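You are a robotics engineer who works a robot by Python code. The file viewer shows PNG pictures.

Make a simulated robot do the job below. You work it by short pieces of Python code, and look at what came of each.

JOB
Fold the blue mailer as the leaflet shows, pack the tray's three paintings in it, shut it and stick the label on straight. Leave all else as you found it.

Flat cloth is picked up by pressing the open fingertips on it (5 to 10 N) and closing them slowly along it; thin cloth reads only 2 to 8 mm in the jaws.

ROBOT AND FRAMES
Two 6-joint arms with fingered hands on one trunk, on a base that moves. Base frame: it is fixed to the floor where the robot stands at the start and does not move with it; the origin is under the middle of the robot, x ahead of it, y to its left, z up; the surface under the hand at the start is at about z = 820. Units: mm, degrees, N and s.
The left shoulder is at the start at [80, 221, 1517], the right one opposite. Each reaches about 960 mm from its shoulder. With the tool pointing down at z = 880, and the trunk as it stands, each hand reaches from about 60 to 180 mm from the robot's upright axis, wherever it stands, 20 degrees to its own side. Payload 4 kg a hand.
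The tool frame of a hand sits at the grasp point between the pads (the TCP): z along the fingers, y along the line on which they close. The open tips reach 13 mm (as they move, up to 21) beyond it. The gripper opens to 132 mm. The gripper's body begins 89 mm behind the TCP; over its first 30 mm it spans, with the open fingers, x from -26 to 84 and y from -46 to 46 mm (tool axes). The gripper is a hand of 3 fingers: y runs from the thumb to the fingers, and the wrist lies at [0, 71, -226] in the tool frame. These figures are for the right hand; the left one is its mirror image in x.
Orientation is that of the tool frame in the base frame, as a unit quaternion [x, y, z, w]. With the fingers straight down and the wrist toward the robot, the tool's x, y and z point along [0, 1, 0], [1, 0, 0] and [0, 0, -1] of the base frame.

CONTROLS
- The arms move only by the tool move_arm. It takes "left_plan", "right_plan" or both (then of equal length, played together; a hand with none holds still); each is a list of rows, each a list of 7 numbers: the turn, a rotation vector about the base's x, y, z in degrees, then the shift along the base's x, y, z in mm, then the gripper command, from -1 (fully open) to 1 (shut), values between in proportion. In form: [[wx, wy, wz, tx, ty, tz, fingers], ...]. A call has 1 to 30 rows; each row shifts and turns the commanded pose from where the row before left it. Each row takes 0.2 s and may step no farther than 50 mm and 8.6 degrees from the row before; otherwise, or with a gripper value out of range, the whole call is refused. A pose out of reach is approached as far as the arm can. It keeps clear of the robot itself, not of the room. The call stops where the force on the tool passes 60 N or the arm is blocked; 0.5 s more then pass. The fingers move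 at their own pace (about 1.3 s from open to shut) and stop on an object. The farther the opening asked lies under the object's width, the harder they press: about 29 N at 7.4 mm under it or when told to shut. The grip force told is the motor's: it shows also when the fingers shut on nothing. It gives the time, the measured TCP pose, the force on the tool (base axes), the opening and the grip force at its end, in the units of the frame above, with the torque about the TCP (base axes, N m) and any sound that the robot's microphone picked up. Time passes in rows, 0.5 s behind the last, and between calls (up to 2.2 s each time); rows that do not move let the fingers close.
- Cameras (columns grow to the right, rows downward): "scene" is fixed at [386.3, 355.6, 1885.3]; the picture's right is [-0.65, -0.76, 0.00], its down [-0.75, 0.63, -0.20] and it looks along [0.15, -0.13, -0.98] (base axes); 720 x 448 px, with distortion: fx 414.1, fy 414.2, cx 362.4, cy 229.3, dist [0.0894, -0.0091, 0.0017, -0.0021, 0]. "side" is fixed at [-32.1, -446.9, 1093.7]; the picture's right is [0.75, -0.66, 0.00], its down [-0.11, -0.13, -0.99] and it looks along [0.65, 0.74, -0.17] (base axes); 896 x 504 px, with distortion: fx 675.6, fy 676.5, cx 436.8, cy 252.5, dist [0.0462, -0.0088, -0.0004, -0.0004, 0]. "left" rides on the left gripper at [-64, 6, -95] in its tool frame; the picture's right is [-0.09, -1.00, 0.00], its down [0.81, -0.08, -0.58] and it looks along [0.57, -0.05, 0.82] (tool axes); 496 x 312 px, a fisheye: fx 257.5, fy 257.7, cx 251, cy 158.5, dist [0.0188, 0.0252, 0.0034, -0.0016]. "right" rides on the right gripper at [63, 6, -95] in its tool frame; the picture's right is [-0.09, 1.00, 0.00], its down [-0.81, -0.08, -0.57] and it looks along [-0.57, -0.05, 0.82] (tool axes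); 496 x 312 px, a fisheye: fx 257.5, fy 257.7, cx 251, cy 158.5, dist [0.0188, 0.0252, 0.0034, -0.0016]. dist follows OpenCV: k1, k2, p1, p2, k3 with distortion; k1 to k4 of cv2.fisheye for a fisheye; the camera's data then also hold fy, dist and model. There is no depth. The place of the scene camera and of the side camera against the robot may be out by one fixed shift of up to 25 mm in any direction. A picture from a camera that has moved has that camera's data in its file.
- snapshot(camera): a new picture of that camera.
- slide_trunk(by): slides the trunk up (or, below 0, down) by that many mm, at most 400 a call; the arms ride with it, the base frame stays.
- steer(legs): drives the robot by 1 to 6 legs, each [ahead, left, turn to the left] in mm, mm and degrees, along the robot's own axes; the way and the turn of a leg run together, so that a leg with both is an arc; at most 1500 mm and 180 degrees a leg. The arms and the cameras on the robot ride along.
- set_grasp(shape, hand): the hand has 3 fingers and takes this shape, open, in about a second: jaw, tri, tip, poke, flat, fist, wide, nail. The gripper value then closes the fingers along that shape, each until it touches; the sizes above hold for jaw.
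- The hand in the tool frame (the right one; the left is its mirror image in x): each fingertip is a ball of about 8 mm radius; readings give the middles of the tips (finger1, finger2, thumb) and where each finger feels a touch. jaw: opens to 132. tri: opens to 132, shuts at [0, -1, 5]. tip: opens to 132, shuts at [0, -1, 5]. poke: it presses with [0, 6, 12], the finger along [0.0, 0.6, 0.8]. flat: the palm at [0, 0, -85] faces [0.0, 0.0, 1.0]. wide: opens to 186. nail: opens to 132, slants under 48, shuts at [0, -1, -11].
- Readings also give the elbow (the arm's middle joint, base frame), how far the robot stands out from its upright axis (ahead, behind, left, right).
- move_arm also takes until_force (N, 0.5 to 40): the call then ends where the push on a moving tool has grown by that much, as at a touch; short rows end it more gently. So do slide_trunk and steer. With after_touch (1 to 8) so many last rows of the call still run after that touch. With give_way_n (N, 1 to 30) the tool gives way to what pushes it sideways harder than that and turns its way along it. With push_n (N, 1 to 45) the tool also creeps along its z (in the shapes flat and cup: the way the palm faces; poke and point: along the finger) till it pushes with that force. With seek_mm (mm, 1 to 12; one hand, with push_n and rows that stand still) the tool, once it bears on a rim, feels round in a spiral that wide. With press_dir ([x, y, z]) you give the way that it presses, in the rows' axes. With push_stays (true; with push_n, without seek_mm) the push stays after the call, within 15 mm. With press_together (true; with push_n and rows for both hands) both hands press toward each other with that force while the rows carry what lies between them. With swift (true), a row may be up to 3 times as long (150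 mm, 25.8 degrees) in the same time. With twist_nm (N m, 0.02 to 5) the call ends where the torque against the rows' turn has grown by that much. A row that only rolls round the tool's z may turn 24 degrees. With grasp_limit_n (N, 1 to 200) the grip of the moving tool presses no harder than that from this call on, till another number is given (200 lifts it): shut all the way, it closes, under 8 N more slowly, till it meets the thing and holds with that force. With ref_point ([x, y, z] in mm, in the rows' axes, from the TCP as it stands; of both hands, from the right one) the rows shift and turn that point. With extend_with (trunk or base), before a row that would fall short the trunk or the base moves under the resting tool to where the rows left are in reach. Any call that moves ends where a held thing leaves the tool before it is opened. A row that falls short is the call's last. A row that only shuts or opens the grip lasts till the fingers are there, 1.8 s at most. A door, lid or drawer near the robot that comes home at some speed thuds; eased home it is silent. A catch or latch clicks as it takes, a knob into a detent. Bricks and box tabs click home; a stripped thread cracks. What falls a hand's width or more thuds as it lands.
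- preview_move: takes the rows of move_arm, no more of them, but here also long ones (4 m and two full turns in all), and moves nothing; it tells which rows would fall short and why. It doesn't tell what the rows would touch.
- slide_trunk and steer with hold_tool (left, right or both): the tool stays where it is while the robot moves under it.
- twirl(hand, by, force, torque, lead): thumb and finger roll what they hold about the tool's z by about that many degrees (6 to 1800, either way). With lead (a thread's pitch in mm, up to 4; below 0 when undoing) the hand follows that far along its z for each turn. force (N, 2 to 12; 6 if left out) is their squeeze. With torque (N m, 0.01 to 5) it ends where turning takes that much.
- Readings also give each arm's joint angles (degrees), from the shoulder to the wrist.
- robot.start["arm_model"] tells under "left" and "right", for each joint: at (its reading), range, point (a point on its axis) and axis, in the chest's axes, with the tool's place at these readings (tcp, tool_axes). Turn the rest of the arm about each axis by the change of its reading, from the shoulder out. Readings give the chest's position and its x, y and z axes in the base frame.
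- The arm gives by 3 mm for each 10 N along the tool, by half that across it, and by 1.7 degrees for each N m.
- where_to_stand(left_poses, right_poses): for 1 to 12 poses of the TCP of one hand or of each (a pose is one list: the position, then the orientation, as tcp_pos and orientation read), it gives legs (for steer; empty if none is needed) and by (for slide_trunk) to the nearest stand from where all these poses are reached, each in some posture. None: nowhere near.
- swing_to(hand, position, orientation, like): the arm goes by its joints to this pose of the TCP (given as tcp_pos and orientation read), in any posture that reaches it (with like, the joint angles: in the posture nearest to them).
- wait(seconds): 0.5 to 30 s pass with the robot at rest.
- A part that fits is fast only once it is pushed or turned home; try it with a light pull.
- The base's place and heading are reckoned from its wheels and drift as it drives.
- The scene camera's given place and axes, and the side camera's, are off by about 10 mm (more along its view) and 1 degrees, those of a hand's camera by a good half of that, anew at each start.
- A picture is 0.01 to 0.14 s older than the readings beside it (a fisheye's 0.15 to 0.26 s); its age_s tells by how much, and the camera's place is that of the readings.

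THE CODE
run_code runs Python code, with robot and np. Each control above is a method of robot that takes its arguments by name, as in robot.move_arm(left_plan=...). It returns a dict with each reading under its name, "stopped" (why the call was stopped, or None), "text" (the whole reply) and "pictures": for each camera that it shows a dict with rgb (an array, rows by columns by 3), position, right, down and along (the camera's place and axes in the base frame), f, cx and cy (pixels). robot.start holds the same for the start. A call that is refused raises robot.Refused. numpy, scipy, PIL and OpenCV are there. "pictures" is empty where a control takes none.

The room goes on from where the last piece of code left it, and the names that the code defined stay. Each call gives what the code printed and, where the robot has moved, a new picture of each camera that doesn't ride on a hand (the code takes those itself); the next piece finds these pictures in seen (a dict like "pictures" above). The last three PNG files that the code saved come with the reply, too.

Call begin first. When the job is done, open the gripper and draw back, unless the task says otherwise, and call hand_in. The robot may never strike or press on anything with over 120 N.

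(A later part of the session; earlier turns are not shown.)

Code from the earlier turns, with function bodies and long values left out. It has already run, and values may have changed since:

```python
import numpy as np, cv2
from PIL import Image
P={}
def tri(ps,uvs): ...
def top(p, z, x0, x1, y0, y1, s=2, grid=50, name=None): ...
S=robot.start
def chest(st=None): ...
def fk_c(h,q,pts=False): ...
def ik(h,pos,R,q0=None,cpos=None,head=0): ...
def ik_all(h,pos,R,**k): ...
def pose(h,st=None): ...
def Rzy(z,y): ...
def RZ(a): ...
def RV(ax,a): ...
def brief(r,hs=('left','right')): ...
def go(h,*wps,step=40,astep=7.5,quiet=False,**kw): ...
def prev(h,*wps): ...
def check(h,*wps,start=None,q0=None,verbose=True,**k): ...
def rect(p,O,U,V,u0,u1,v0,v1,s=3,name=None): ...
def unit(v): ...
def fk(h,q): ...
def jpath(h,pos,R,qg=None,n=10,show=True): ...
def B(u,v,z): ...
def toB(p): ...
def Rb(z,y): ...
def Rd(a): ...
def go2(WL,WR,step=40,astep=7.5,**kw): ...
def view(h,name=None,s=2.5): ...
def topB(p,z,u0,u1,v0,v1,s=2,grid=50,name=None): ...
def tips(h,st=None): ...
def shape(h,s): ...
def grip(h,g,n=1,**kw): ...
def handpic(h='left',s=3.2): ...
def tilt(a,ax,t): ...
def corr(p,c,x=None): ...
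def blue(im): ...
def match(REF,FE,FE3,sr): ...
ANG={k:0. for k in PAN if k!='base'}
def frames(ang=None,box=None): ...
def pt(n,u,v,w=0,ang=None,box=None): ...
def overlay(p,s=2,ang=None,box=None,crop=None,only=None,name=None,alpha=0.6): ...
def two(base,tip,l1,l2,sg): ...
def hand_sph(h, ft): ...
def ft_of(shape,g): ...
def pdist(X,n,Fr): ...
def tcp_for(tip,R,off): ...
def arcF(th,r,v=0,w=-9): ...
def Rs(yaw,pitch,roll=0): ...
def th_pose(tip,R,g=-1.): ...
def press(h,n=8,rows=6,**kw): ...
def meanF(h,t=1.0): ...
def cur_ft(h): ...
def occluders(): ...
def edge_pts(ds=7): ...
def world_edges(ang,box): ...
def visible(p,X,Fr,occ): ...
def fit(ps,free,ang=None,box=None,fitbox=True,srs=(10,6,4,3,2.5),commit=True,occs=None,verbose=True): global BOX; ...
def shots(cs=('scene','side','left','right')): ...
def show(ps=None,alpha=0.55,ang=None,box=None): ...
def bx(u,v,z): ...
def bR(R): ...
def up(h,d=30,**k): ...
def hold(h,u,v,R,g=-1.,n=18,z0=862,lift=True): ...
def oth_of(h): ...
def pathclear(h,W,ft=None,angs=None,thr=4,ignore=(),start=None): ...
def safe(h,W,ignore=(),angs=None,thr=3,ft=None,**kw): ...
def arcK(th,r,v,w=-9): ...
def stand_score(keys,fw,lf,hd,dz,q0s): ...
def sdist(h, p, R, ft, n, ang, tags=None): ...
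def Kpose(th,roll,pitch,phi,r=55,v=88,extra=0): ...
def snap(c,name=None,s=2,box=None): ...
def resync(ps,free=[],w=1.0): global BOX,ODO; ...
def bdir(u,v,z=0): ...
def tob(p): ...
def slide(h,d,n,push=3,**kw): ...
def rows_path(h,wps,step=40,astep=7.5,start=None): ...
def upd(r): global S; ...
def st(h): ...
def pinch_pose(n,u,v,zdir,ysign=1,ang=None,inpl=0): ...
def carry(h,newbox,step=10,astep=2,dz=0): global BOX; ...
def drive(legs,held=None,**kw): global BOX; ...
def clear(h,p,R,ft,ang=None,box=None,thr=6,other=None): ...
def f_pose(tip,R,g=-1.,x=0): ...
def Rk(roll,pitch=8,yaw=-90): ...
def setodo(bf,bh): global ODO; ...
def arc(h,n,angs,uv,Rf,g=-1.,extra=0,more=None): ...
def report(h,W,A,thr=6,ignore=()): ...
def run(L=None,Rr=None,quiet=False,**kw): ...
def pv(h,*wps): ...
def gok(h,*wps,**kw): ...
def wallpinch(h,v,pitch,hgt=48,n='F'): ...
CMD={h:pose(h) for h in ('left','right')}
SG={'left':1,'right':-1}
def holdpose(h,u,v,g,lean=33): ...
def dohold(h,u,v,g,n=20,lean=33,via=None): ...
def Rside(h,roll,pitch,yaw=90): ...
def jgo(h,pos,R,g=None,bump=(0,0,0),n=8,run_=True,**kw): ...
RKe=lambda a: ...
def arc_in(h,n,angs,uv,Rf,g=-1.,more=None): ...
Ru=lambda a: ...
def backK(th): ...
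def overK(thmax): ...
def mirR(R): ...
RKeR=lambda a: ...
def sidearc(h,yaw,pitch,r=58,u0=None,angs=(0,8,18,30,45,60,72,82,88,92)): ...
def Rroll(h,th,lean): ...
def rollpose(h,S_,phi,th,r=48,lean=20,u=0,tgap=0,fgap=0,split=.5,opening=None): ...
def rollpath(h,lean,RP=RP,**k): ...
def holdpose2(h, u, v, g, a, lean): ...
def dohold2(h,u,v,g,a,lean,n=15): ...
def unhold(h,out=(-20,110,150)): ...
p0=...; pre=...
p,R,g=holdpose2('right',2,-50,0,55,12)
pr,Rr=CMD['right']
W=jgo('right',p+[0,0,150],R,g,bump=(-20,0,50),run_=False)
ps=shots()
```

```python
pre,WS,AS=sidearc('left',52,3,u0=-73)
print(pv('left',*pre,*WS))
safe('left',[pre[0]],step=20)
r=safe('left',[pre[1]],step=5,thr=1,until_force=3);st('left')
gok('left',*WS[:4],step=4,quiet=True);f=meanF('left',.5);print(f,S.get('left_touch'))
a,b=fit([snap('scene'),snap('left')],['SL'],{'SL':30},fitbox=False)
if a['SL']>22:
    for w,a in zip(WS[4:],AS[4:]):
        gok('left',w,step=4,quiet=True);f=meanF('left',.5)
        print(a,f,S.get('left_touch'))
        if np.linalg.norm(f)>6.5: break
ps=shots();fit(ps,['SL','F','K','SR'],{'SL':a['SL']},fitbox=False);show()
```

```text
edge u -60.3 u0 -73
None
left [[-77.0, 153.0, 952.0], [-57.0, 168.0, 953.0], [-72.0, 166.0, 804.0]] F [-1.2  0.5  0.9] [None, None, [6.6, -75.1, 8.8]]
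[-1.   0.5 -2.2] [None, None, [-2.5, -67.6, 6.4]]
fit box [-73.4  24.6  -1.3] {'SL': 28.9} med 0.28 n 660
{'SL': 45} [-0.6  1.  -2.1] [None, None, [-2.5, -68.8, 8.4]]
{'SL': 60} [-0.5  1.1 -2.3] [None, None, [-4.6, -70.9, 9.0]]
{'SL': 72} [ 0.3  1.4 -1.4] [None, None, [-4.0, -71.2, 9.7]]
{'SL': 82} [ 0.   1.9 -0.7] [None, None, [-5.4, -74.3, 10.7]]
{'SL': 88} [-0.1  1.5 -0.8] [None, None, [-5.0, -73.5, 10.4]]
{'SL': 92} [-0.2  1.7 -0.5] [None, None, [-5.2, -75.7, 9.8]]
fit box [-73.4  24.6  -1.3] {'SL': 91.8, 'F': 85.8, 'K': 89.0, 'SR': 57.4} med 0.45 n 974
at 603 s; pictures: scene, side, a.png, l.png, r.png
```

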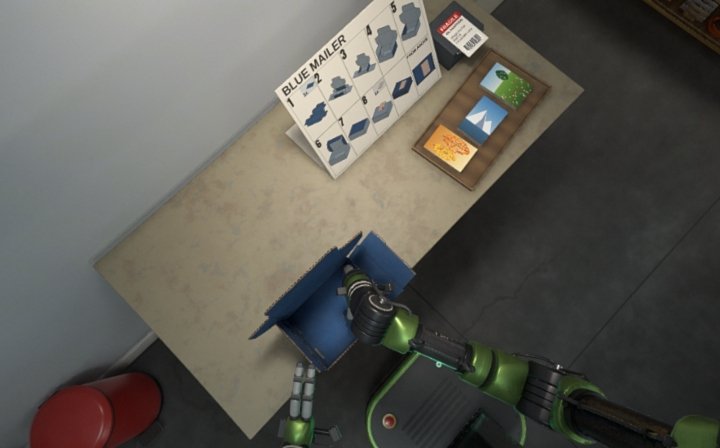

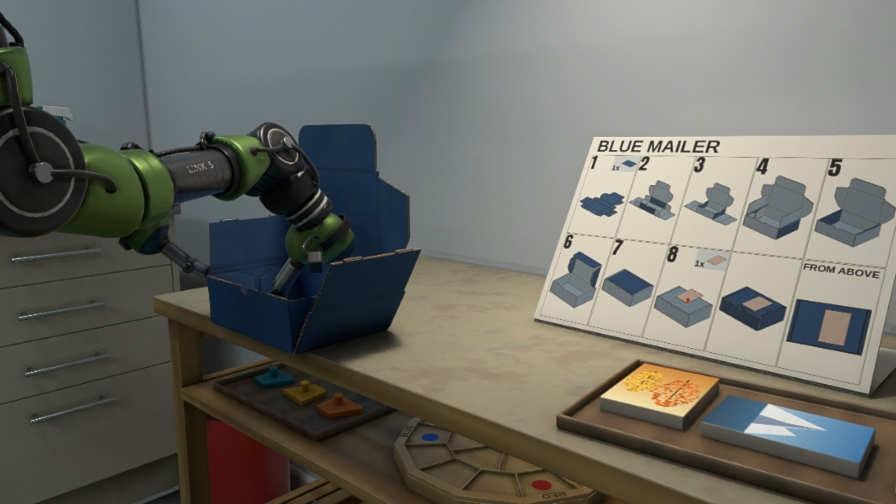

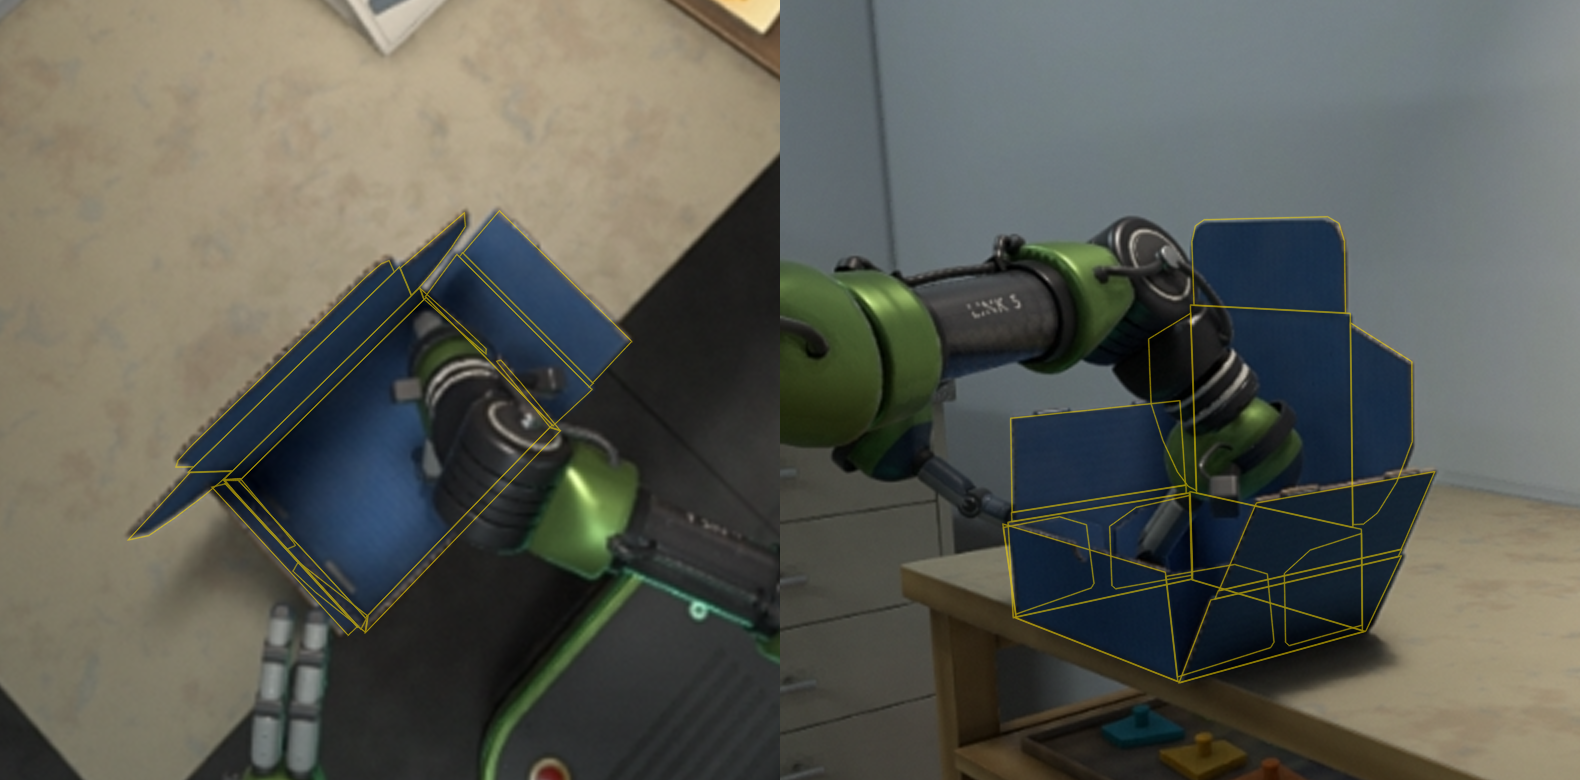

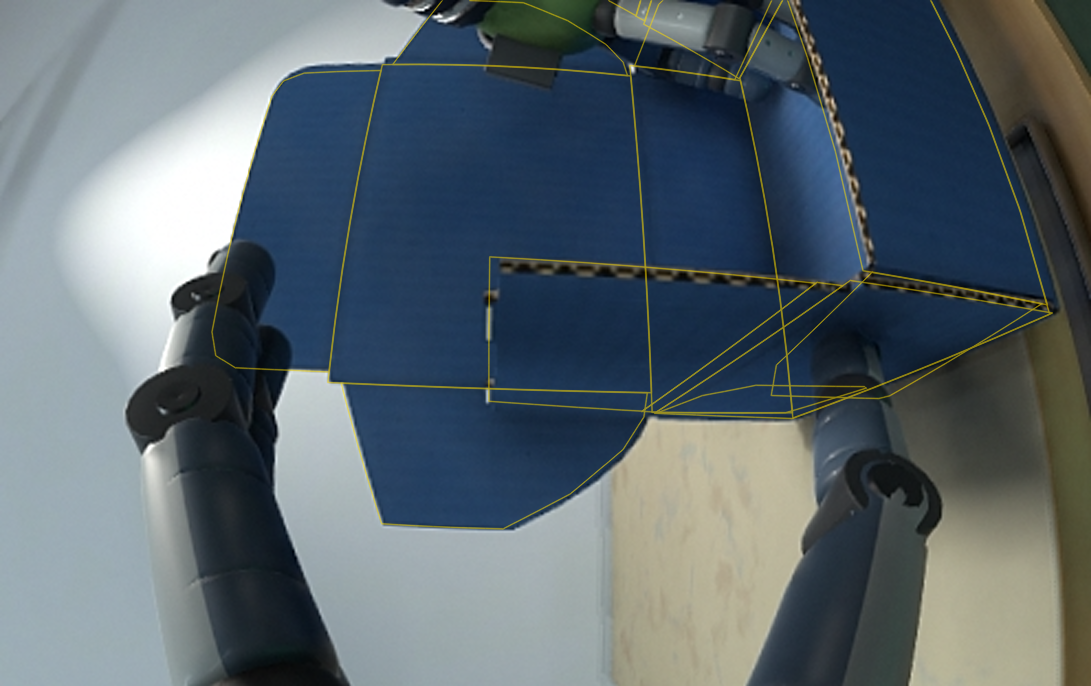

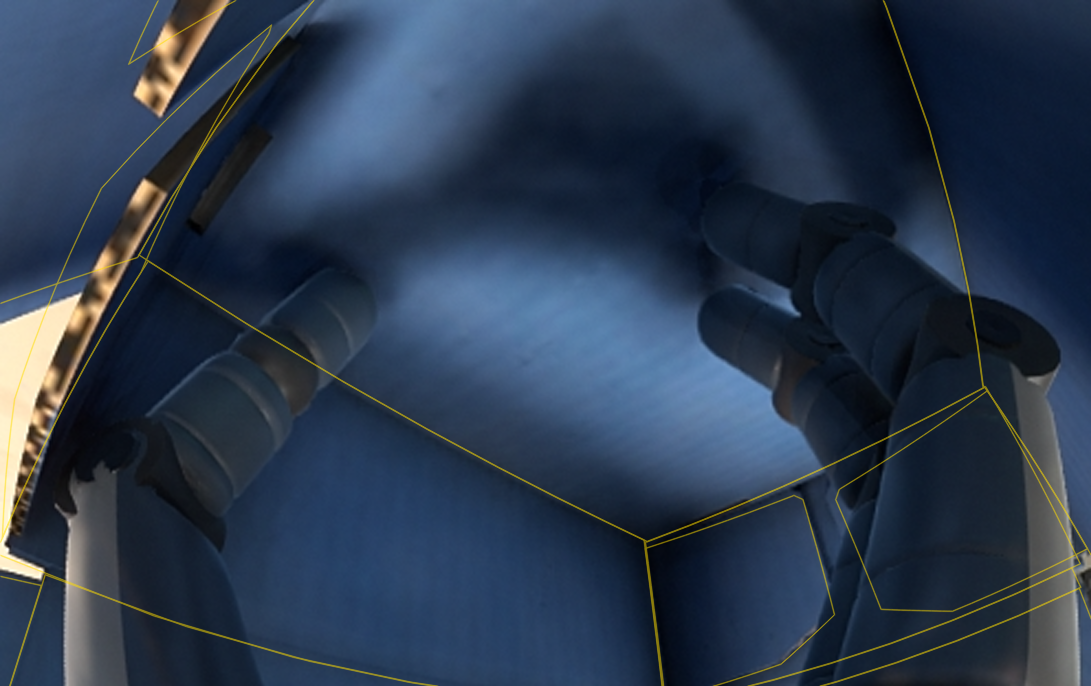

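```python
ANG.update(F=89.7,SL=90.5,eFL=89,eKL=89)
RP2=[(91,0,2),(91,22,16),(91,45,31),(91,68,45),(91,90,57),(91,112,66),(91,135,73),(91,150,77),(91,165,80),(90.5,173,82),(90,180,83)]
def rollpath(h,lean=0,RP=RP2,**k):
    W=[];A=[];I=[]
    for S_,phi,th in RP:
        w,a,i=rollpose(h,S_,phi,th,lean=lean,**k);W.append(w);A.append(a);I.append(i)
    return W,A,I
WR_,AR_,IR_=rollpath('left',0,r=48,tgap=0.5)
for w,a,i in zip(WR_,AR_,IR_):
    print([round(v) for v in a.values()],np.array(i),np.round(tob(w[0])),clear('left',w[0],w[1],ft_of('jaw',w[2]),a,thr=8,other=oth_of('left')))
tr,_=arc('left','SL',[90],(-15,108.5+55),Rroll('left',-3,10),g=-0.5)
print(pathclear('left',tr+WR_[:1],None,None,3,('eFL','eKL')))
print(pv('left',*tr,*WR_))
```

```text
[91, 0, 0] [-45.6 155.5   0.5] [ -0. 119. 964.] {'IL:f3': 0.0, 'IL:t3': 3.0}
[91, 11, 11] [58.2 54.2  0.5] [  0. 110. 914.] {'eFL:t3': 2.0, 'eKL:t3': 3.0, 'SL:t3': 0.0, 'IL:f3': -0.0}
[91, 22, 22] [60.6 51.9  0.5] [  0. 100. 910.] {'eFL:t3': 2.0, 'eKL:t3': 3.0, 'SL:t3': 1.0, 'IL:f3': 0.0}
[91, 34, 34] [60.3 49.   0.5] [  0.  92. 901.] {'eFL:t3': 2.0, 'eKL:t3': 3.0, 'SL:t3': 0.0, 'IL:f3': 0.0}
[91, 45, 45] [57.5 45.   0.5] [ -0.  87. 891.] {'eFL:t3': 2.0, 'eKL:t3': 3.0, 'SL:t3': 1.0, 'IL:f3': 0.0}
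[91, 56, 56] [52.1 37.9  0.5] [ -0.  87. 877.] {'eFL:t3': 2.0, 'eKL:t3': 3.0, 'SL:t3': 0.0, 'IL:f3': 0.0}
[91, 68, 68] [41.6 29.9  0.5] [  0.  90. 864.] {'eFL:t3': 3.0, 'eKL:t3': 3.0, 'SL:t3': 0.0, 'IL:f3': -0.0}
[91, 75, 75] [32.1 25.8  0.5] [ -0.  94. 857.] {'eFL:t3': 3.0, 'eKL:t3': 3.0, 'SL:t3': 1.0, 'IL:f3': -0.0}
[91, 82, 82] [20.9 22.6  0.5] [  0.  99. 852.] {'eFL:t3': 3.0, 'eKL:t3': 3.0, 'SL:t3': 1.0, 'IL:f3': -0.0}
[90, 86, 86] [14.3 22.2  0.5] [  0. 102. 850.] {'eFL:t3': 3.0, 'eKL:t3': 3.0, 'SL:t3': 0.0, 'IL:f3': 0.0}
[90, 90, 90] [ 8.4 21.9  0.5] [  0. 105. 849.] {'eFL:f3': 5.0, 'eFL:t3': 3.0, 'eKL:f3': 5.0, 'eKL:t3': 3.0, 'SL:f3': 7.0, 'SL:t3': 0.0, 'IL:f3': 0.0, 'IL:t3': 7.0}
{'SL:t3': (0.0, 0), 'ML:t3': (0.0, 0), 'IL:f3': (-1.0, 1), 'IL:t3': (1.0, 1)}
Traceback (most recent call last):
  File "code106", line 13, in <module>
    print(pv('left',*tr,*WR_))
          ~~^^^^^^^^^^^^^^^^^
  File "code68", line 12, in pv
    t=robot.preview_move(**{h+'_plan':rows})['text']
      ~~~~~~~~~~~~~~~~~~^^^^^^^^^^^^^^^^^^^^
Refused: 1.6915245057813153 is not a number from -1 to 1
at 603 s; pictures: none, as the robot has not moved
```

```python
RP2=RP2[1:]
WR_,AR_,IR_=rollpath('left',0,RP=RP2,r=48,tgap=0.5)
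tr,_=arc('left','SL',[90],(-25,108.5+55),Rroll('left',-4,15),g=-0.6)
g0=1-57/66
tr2,_=arc('left','SL',[90.5],(0,108.5+54),Rroll('left',0,0),g=g0)
print(pathclear('left',tr+tr2,None,None,3,('eFL','eKL')))
t=pv('left',*tr,*tr2,*WR_);print(t)
assert not t
gok('left',*tr,*tr2,step=6,astep=4,quiet=True,grasp_limit_n=200);print(meanF('left',.5),S.get('left_touch'))
for w,a in zip(WR_[:4],AR_[:4]):
    gok('left',w,step=4,astep=3,quiet=True);f=meanF('left',.5)
    print([round(v) for v in a.values()],f,S.get('left_touch'),S['left_grip_width'],S['left_grasp_force'])
    if np.linalg.norm(f)>8: break
ps=shots();fit(ps,['SL','ML','IL'],a,fitbox=False);show()
```

```text
{'SL:t3': (0.0, 0), 'ML:t3': (1.0, 0), 'IL:f3': (-0.0, 1)}
None
[-0.2  3.3  0.8] [None, None, [-2.2, -42.9, 14.0]]
[91, 11, 11] [-0.2  1.5  0.6] [None, [14.3, 38.2, 14.8], None] 57.9 0.0
[91, 22, 22] [-1.1  2.2  1.1] [None, [12.9, 40.0, 15.1], None] 60.3 0.0
[91, 34, 34] [-1.   1.3  1.8] [None, [11.8, 38.7, 14.3], None] 60.0 0.0
[91, 45, 45] [0.1 4.1 3.1] [None, [9.9, 33.7, 14.0], [0.5, -28.6, 7.7]] 51.2 0.4
fit box [-73.4  24.6  -1.3] {'SL': 90.4, 'ML': 174.4, 'IL': -102.4} med 0.47 n 849
at 616 s; pictures: scene, side, a.png, l.png, r.png
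```

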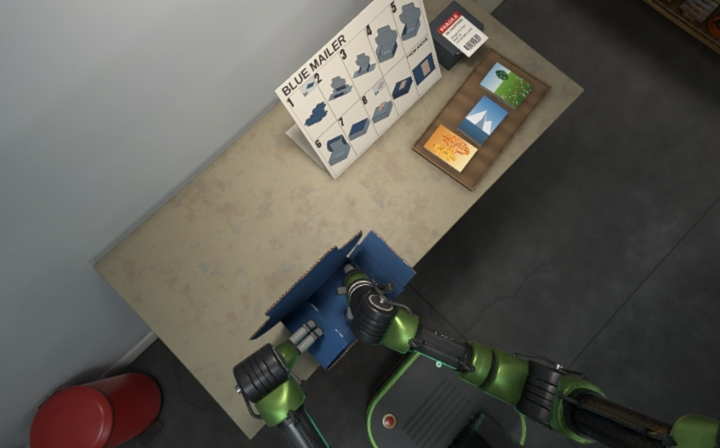

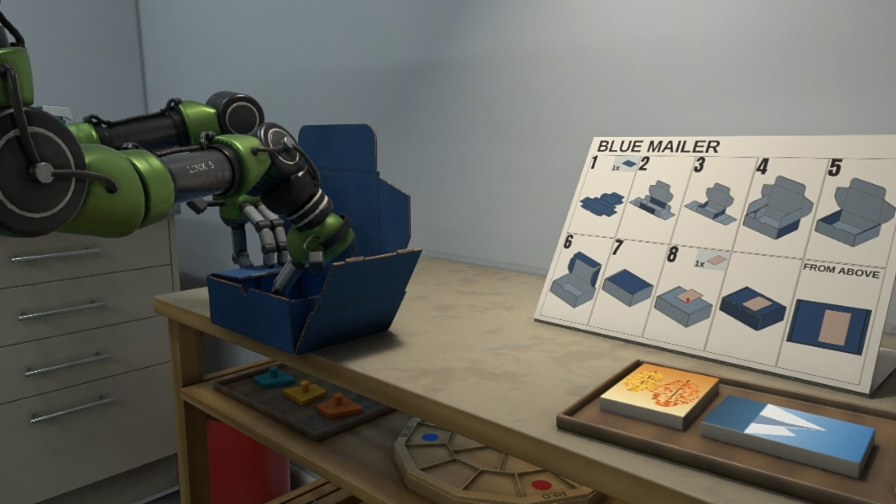

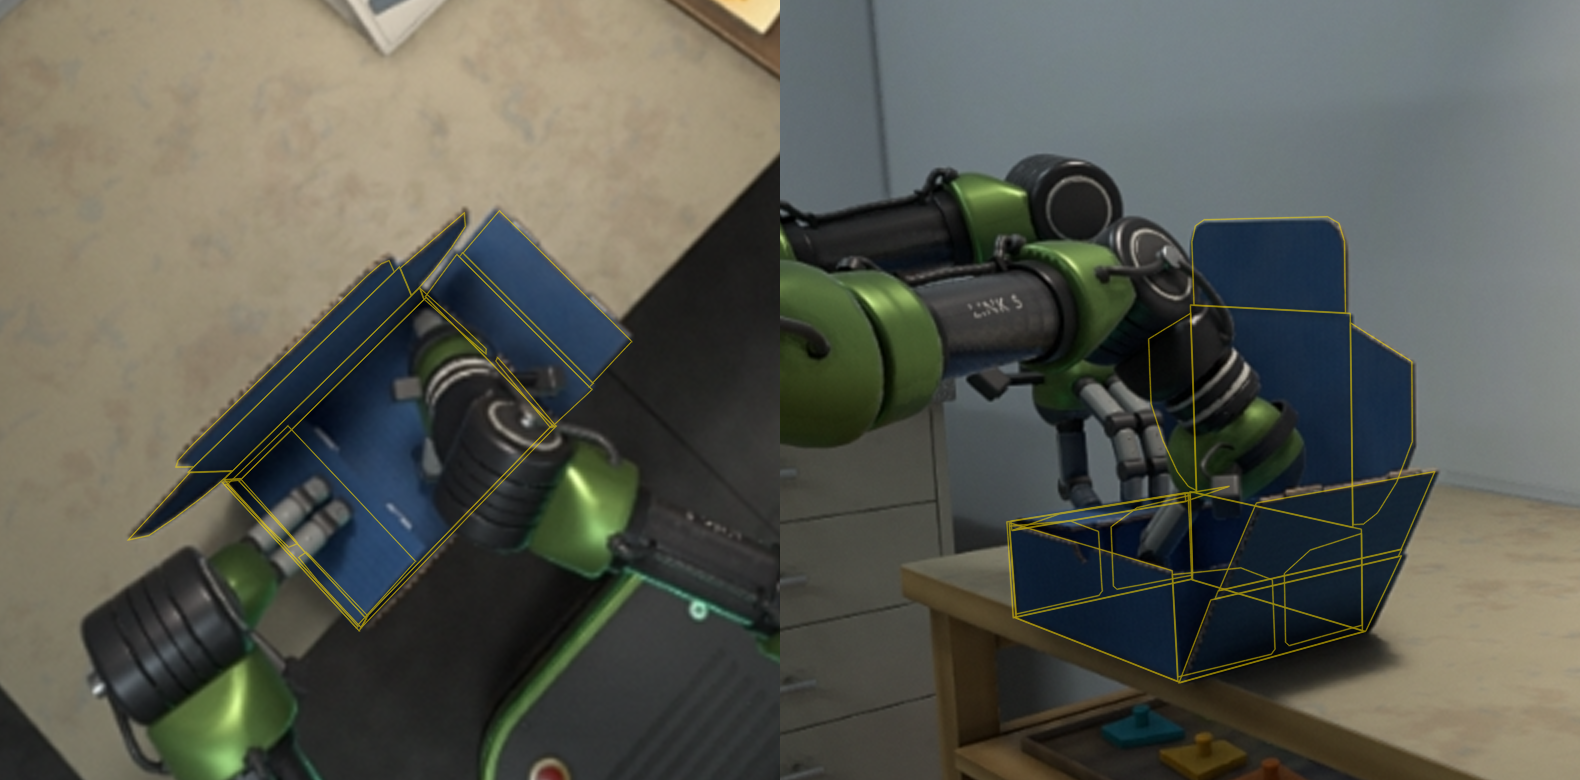

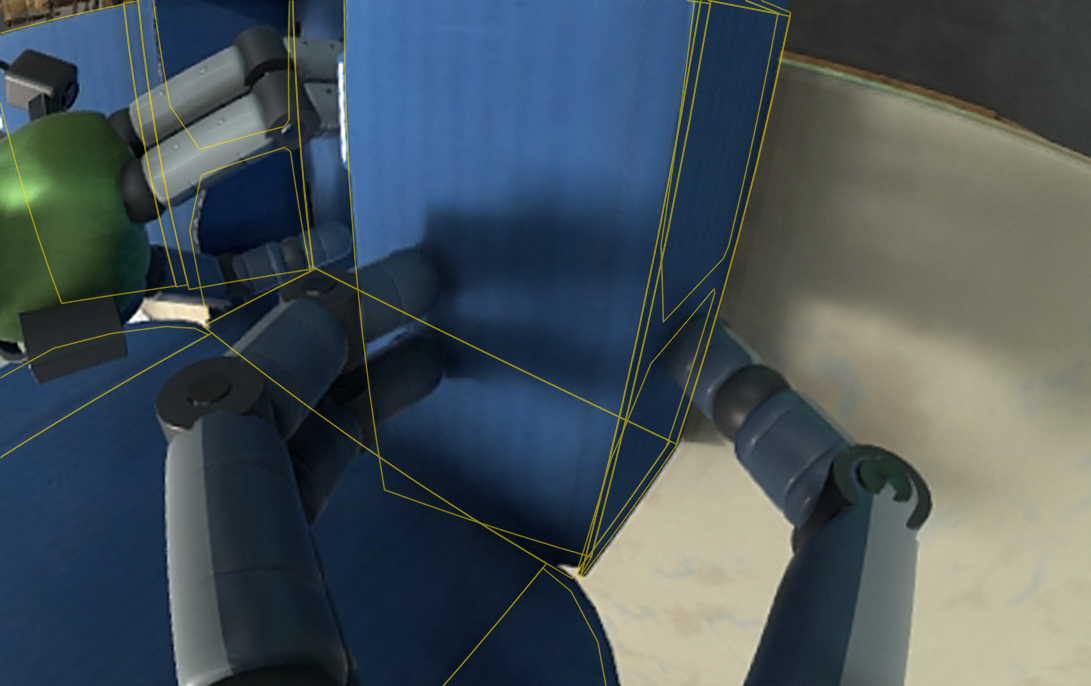

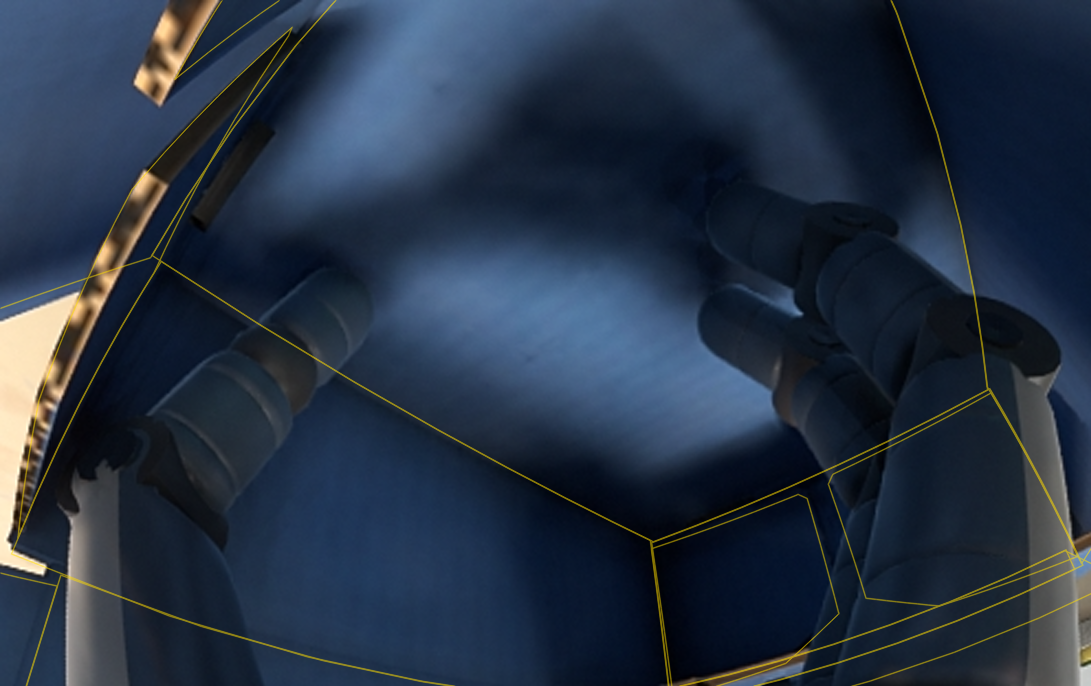

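```python
ANG.update(SL=90.5,ML=45,IL=45)
for w,a in zip(WR_[4:8],AR_[4:8]):
    gok('left',w,step=3,astep=2.5,quiet=True);f=meanF('left',.5)
    print([round(v) for v in a.values()],f,S.get('left_touch'),S['left_grip_width'],S['left_grasp_force'],S['left_fingertips'])
    if np.linalg.norm(f)>9: break
ANG.update(a);ps=shots();show()
```

```text
[91, 56, 56] [0.2 0.2 2.2] [[-13.6, 30.0, 10.7], [10.7, 30.3, 10.8], None] 51.6 0.1 [[-11.7, 33.4, 4.9], [12.2, 33.9, 6.1], [0.0, -34.7, 4.3]]
[91, 68, 68] [-0.2  1.2  3.6] [[-11.9, 21.0, 8.8], [10.8, 21.4, 8.4], [0.0, -20.9, 6.2]] 38.4 1.1 [[-12.1, 26.9, 5.0], [11.6, 27.2, 4.9], [0.3, -28.5, 3.1]]
[91, 75, 75] [0.5 1.4 3.1] [[-12.1, 15.9, 7.8], [11.2, 16.2, 7.3], [0.4, -16.1, 5.3]] 29.3 0.7 [[-12.4, 22.7, 4.3], [11.8, 22.6, 5.6], [-0.1, -22.8, 3.9]]
[91, 82, 82] [-2.  -1.9  6.2] [[-12.2, 11.5, 4.0], [10.8, 11.8, 4.8], [0.4, -11.5, 4.0]] 24.9 16.6 [[-12.1, 18.2, 4.2], [12.7, 17.8, 4.2], [-0.1, -17.8, 2.7]]
at 624 s; pictures: scene, side, a.png, l.png, r.png
```

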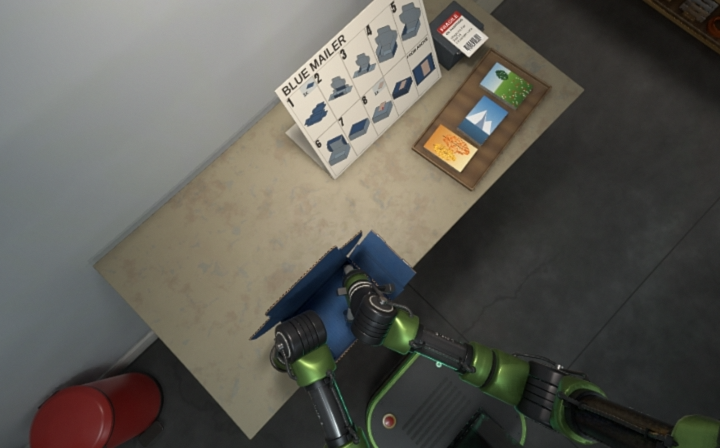

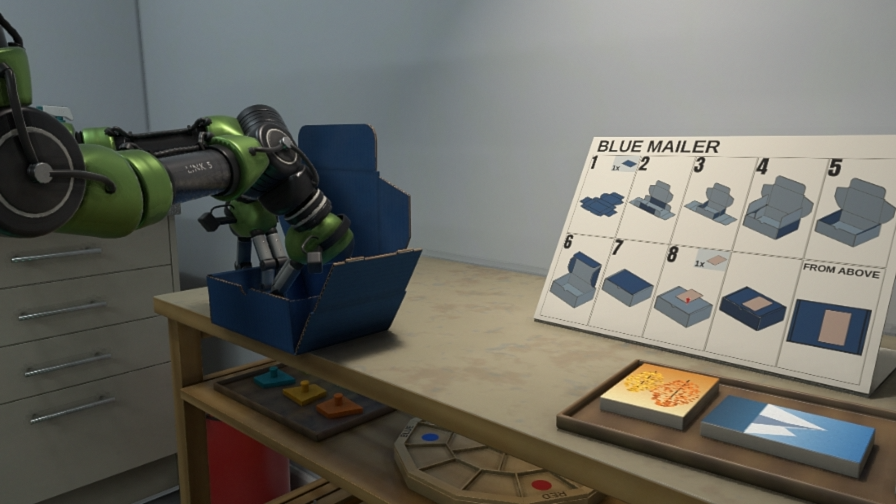

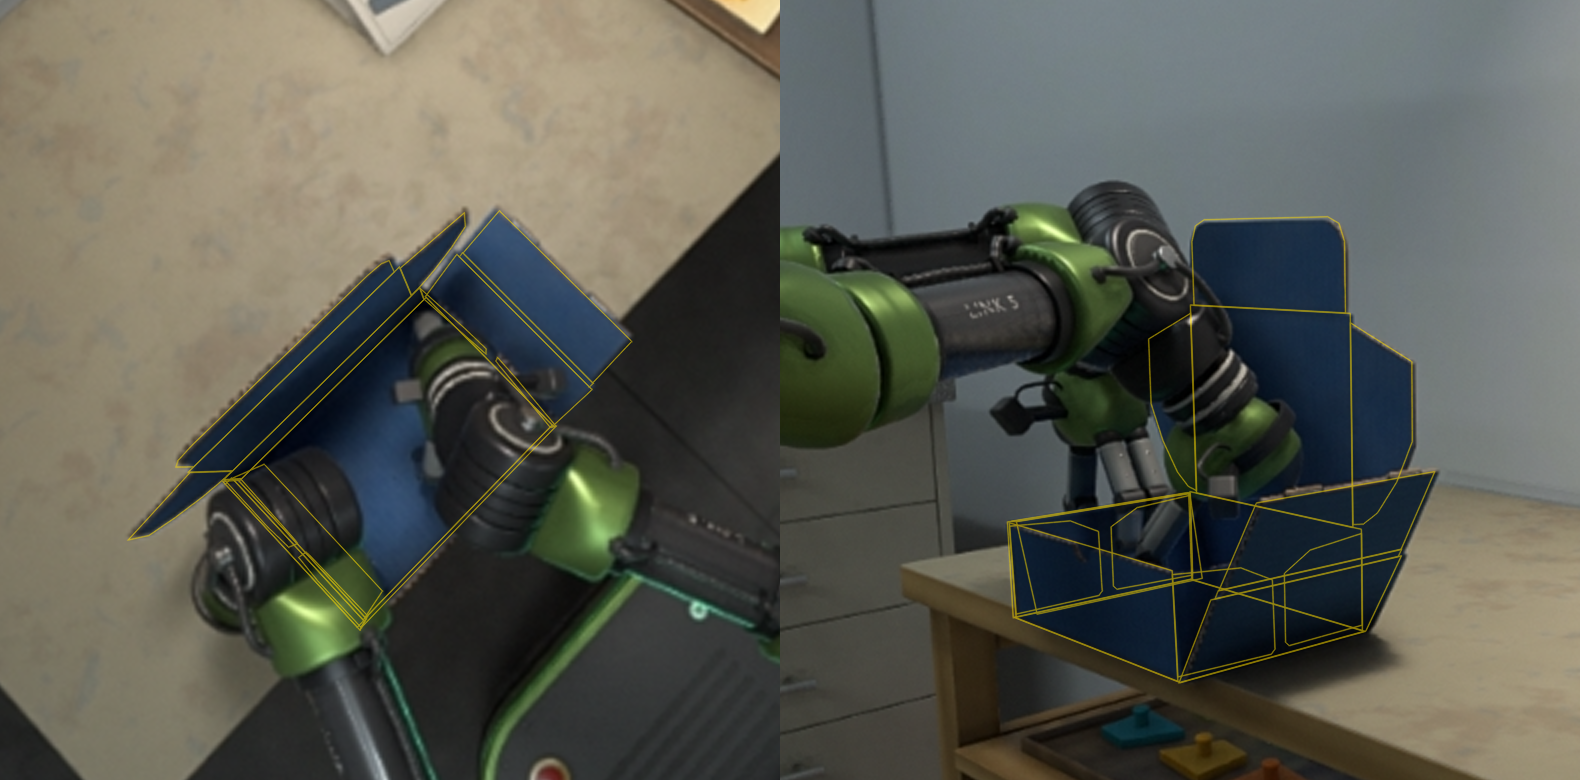

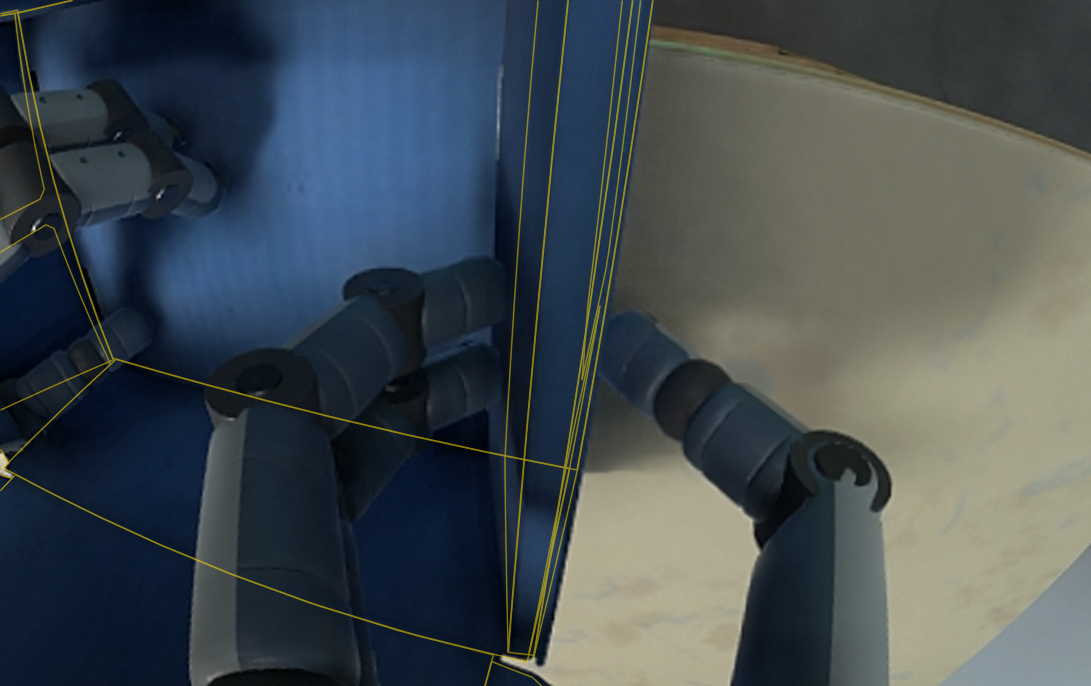

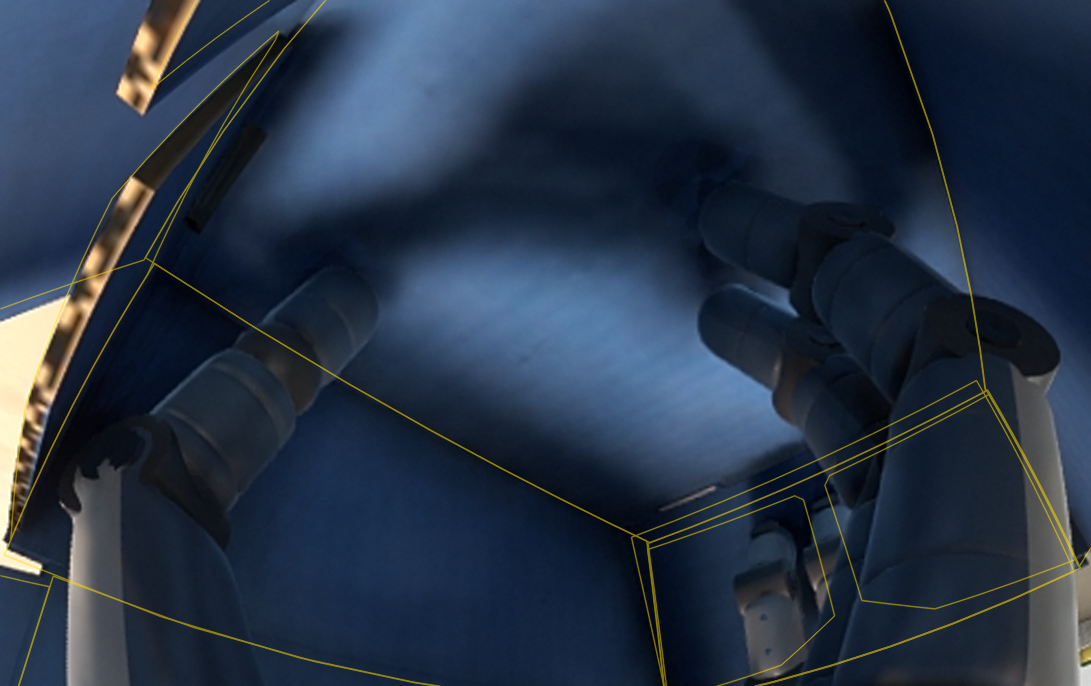

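```python
def enh(p,box,s,name,gam=0.55):
    im=p['rgb'][box[1]:box[3],box[0]:box[2]].astype(float)/255
    im=np.clip((im/np.percentile(im,99.5))**gam,0,1)
    Image.fromarray((im*255).astype(np.uint8)).resize(((box[2]-box[0])*s,(box[3]-box[1])*s),Image.BICUBIC).save(name)
enh(P['right'],(260,170,440,312),6,'r.png');enh(P['left'],(150,0,330,312),4,'l.png');enh(P['side'],(195,230,335,350),7,'a.png')
```

```text
at 624 s; pictures: r.png, l.png, a.png
```

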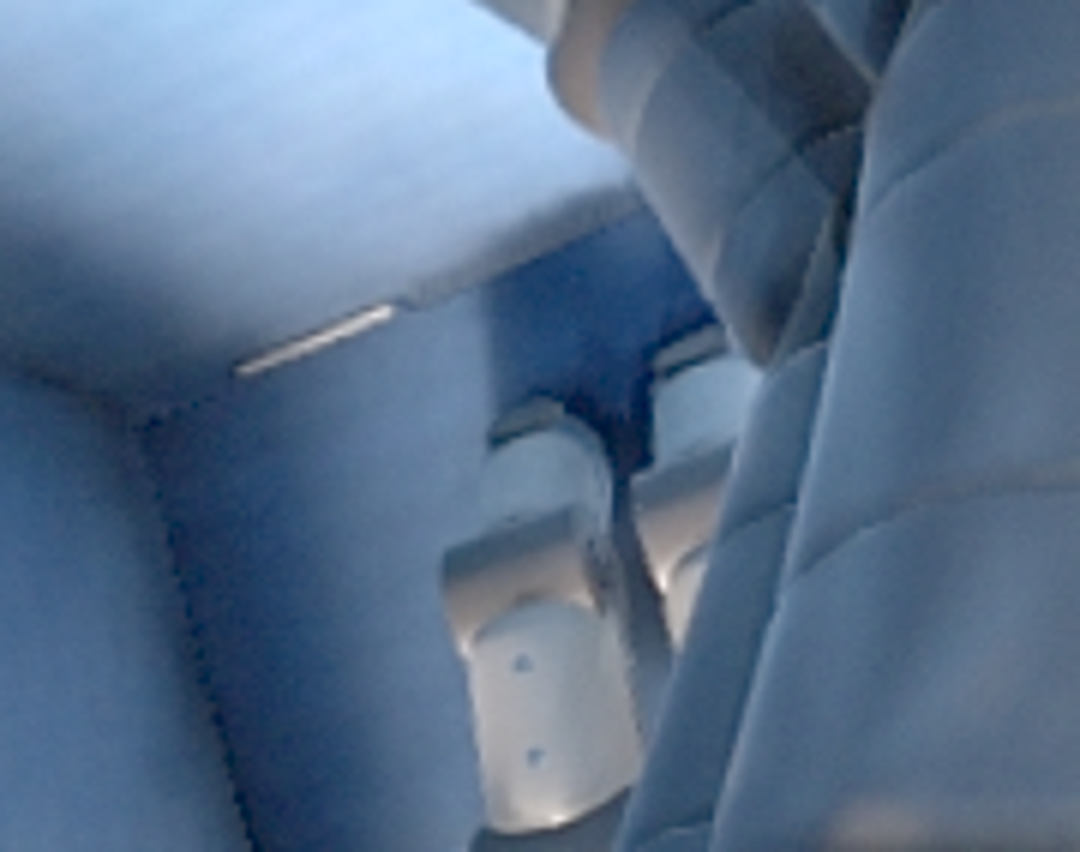

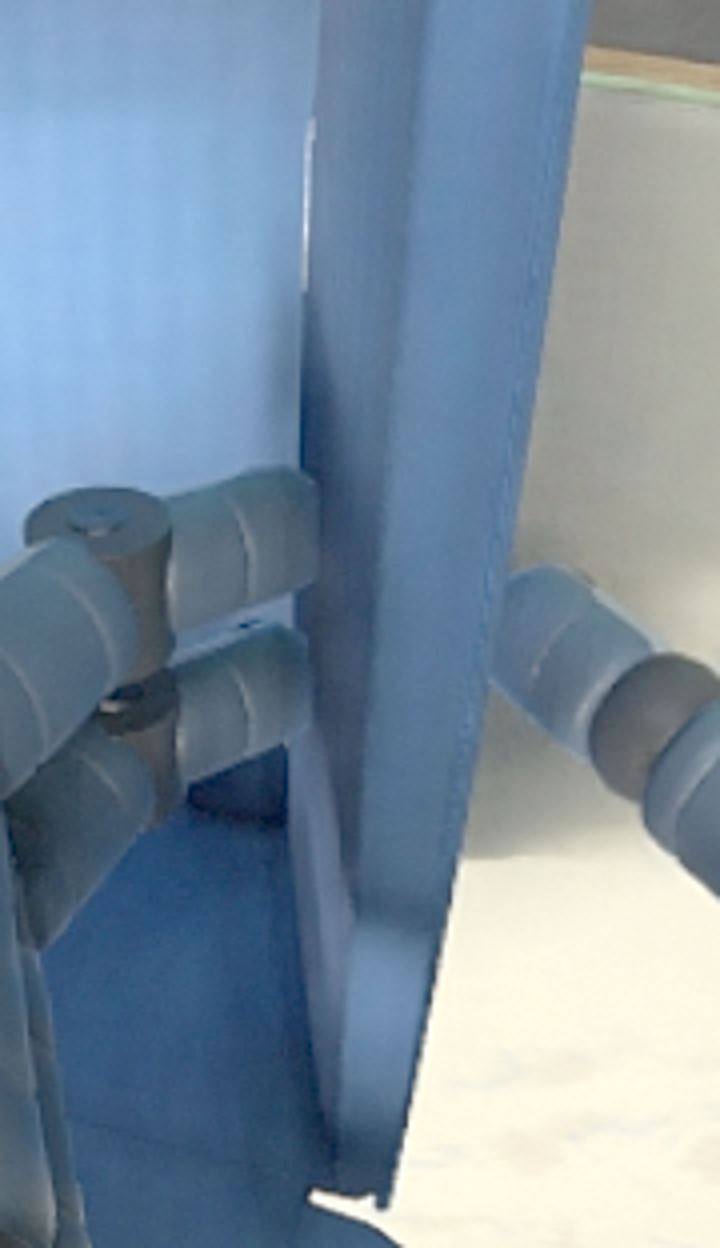

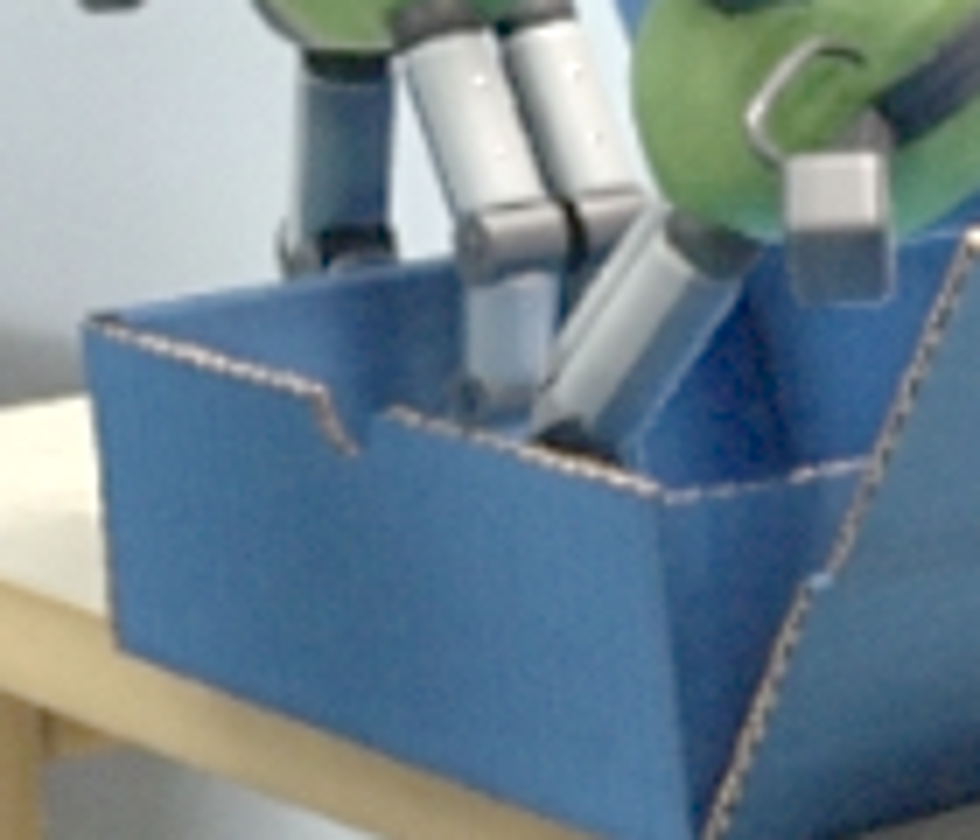

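```python
p,R,g=WR_[7]
gok('left',(p+[0,0,2.5],R,g),step=1,quiet=True);print(meanF('left',.5),S['left_grip_width'],S['left_grasp_force'])
for i in (8,9):
    p,R,g=WR_[i]
    r=gok('left',(p+[0,0,4.5],R,g),step=1,astep=1,quiet=True);f=meanF('left',.5)
    print(f,S.get('left_touch'),S['left_grip_width'],S['left_grasp_force'],S['left_fingertips'],meanF('right',.5))
    if np.linalg.norm(f)>14: break
ps=shots()
enh(P['right'],(260,170,440,312),6,'r.png');enh(P['left'],(150,0,330,312),4,'l.png');enh(P['side'],(195,230,335,350),7,'a.png')
```

```text
[-0.  -1.3  2.7] 24.5 14.0
[-2.  -5.6  0.5] [[-11.6, 12.5, 3.8], [11.1, 11.1, 4.2], [0.6, -10.9, 2.4]] 24.2 29.0 [[-12.2, 17.5, 2.8], [12.5, 17.3, 4.0], [-0.1, -15.8, 1.8]] [ 0.   1.3 15.3]
[-0.6 -9.4  2.8] [[-11.9, 13.1, 5.0], [10.3, 11.6, 5.2], [-0.2, -9.5, 3.4]] 23.3 28.6 [[-11.8, 18.6, 3.4], [12.5, 17.3, 4.0], [-0.1, -15.8, 1.8]] [ 2.1  2.5 14.6]
at 630 s; pictures: scene, side, r.png, l.png, a.png
```

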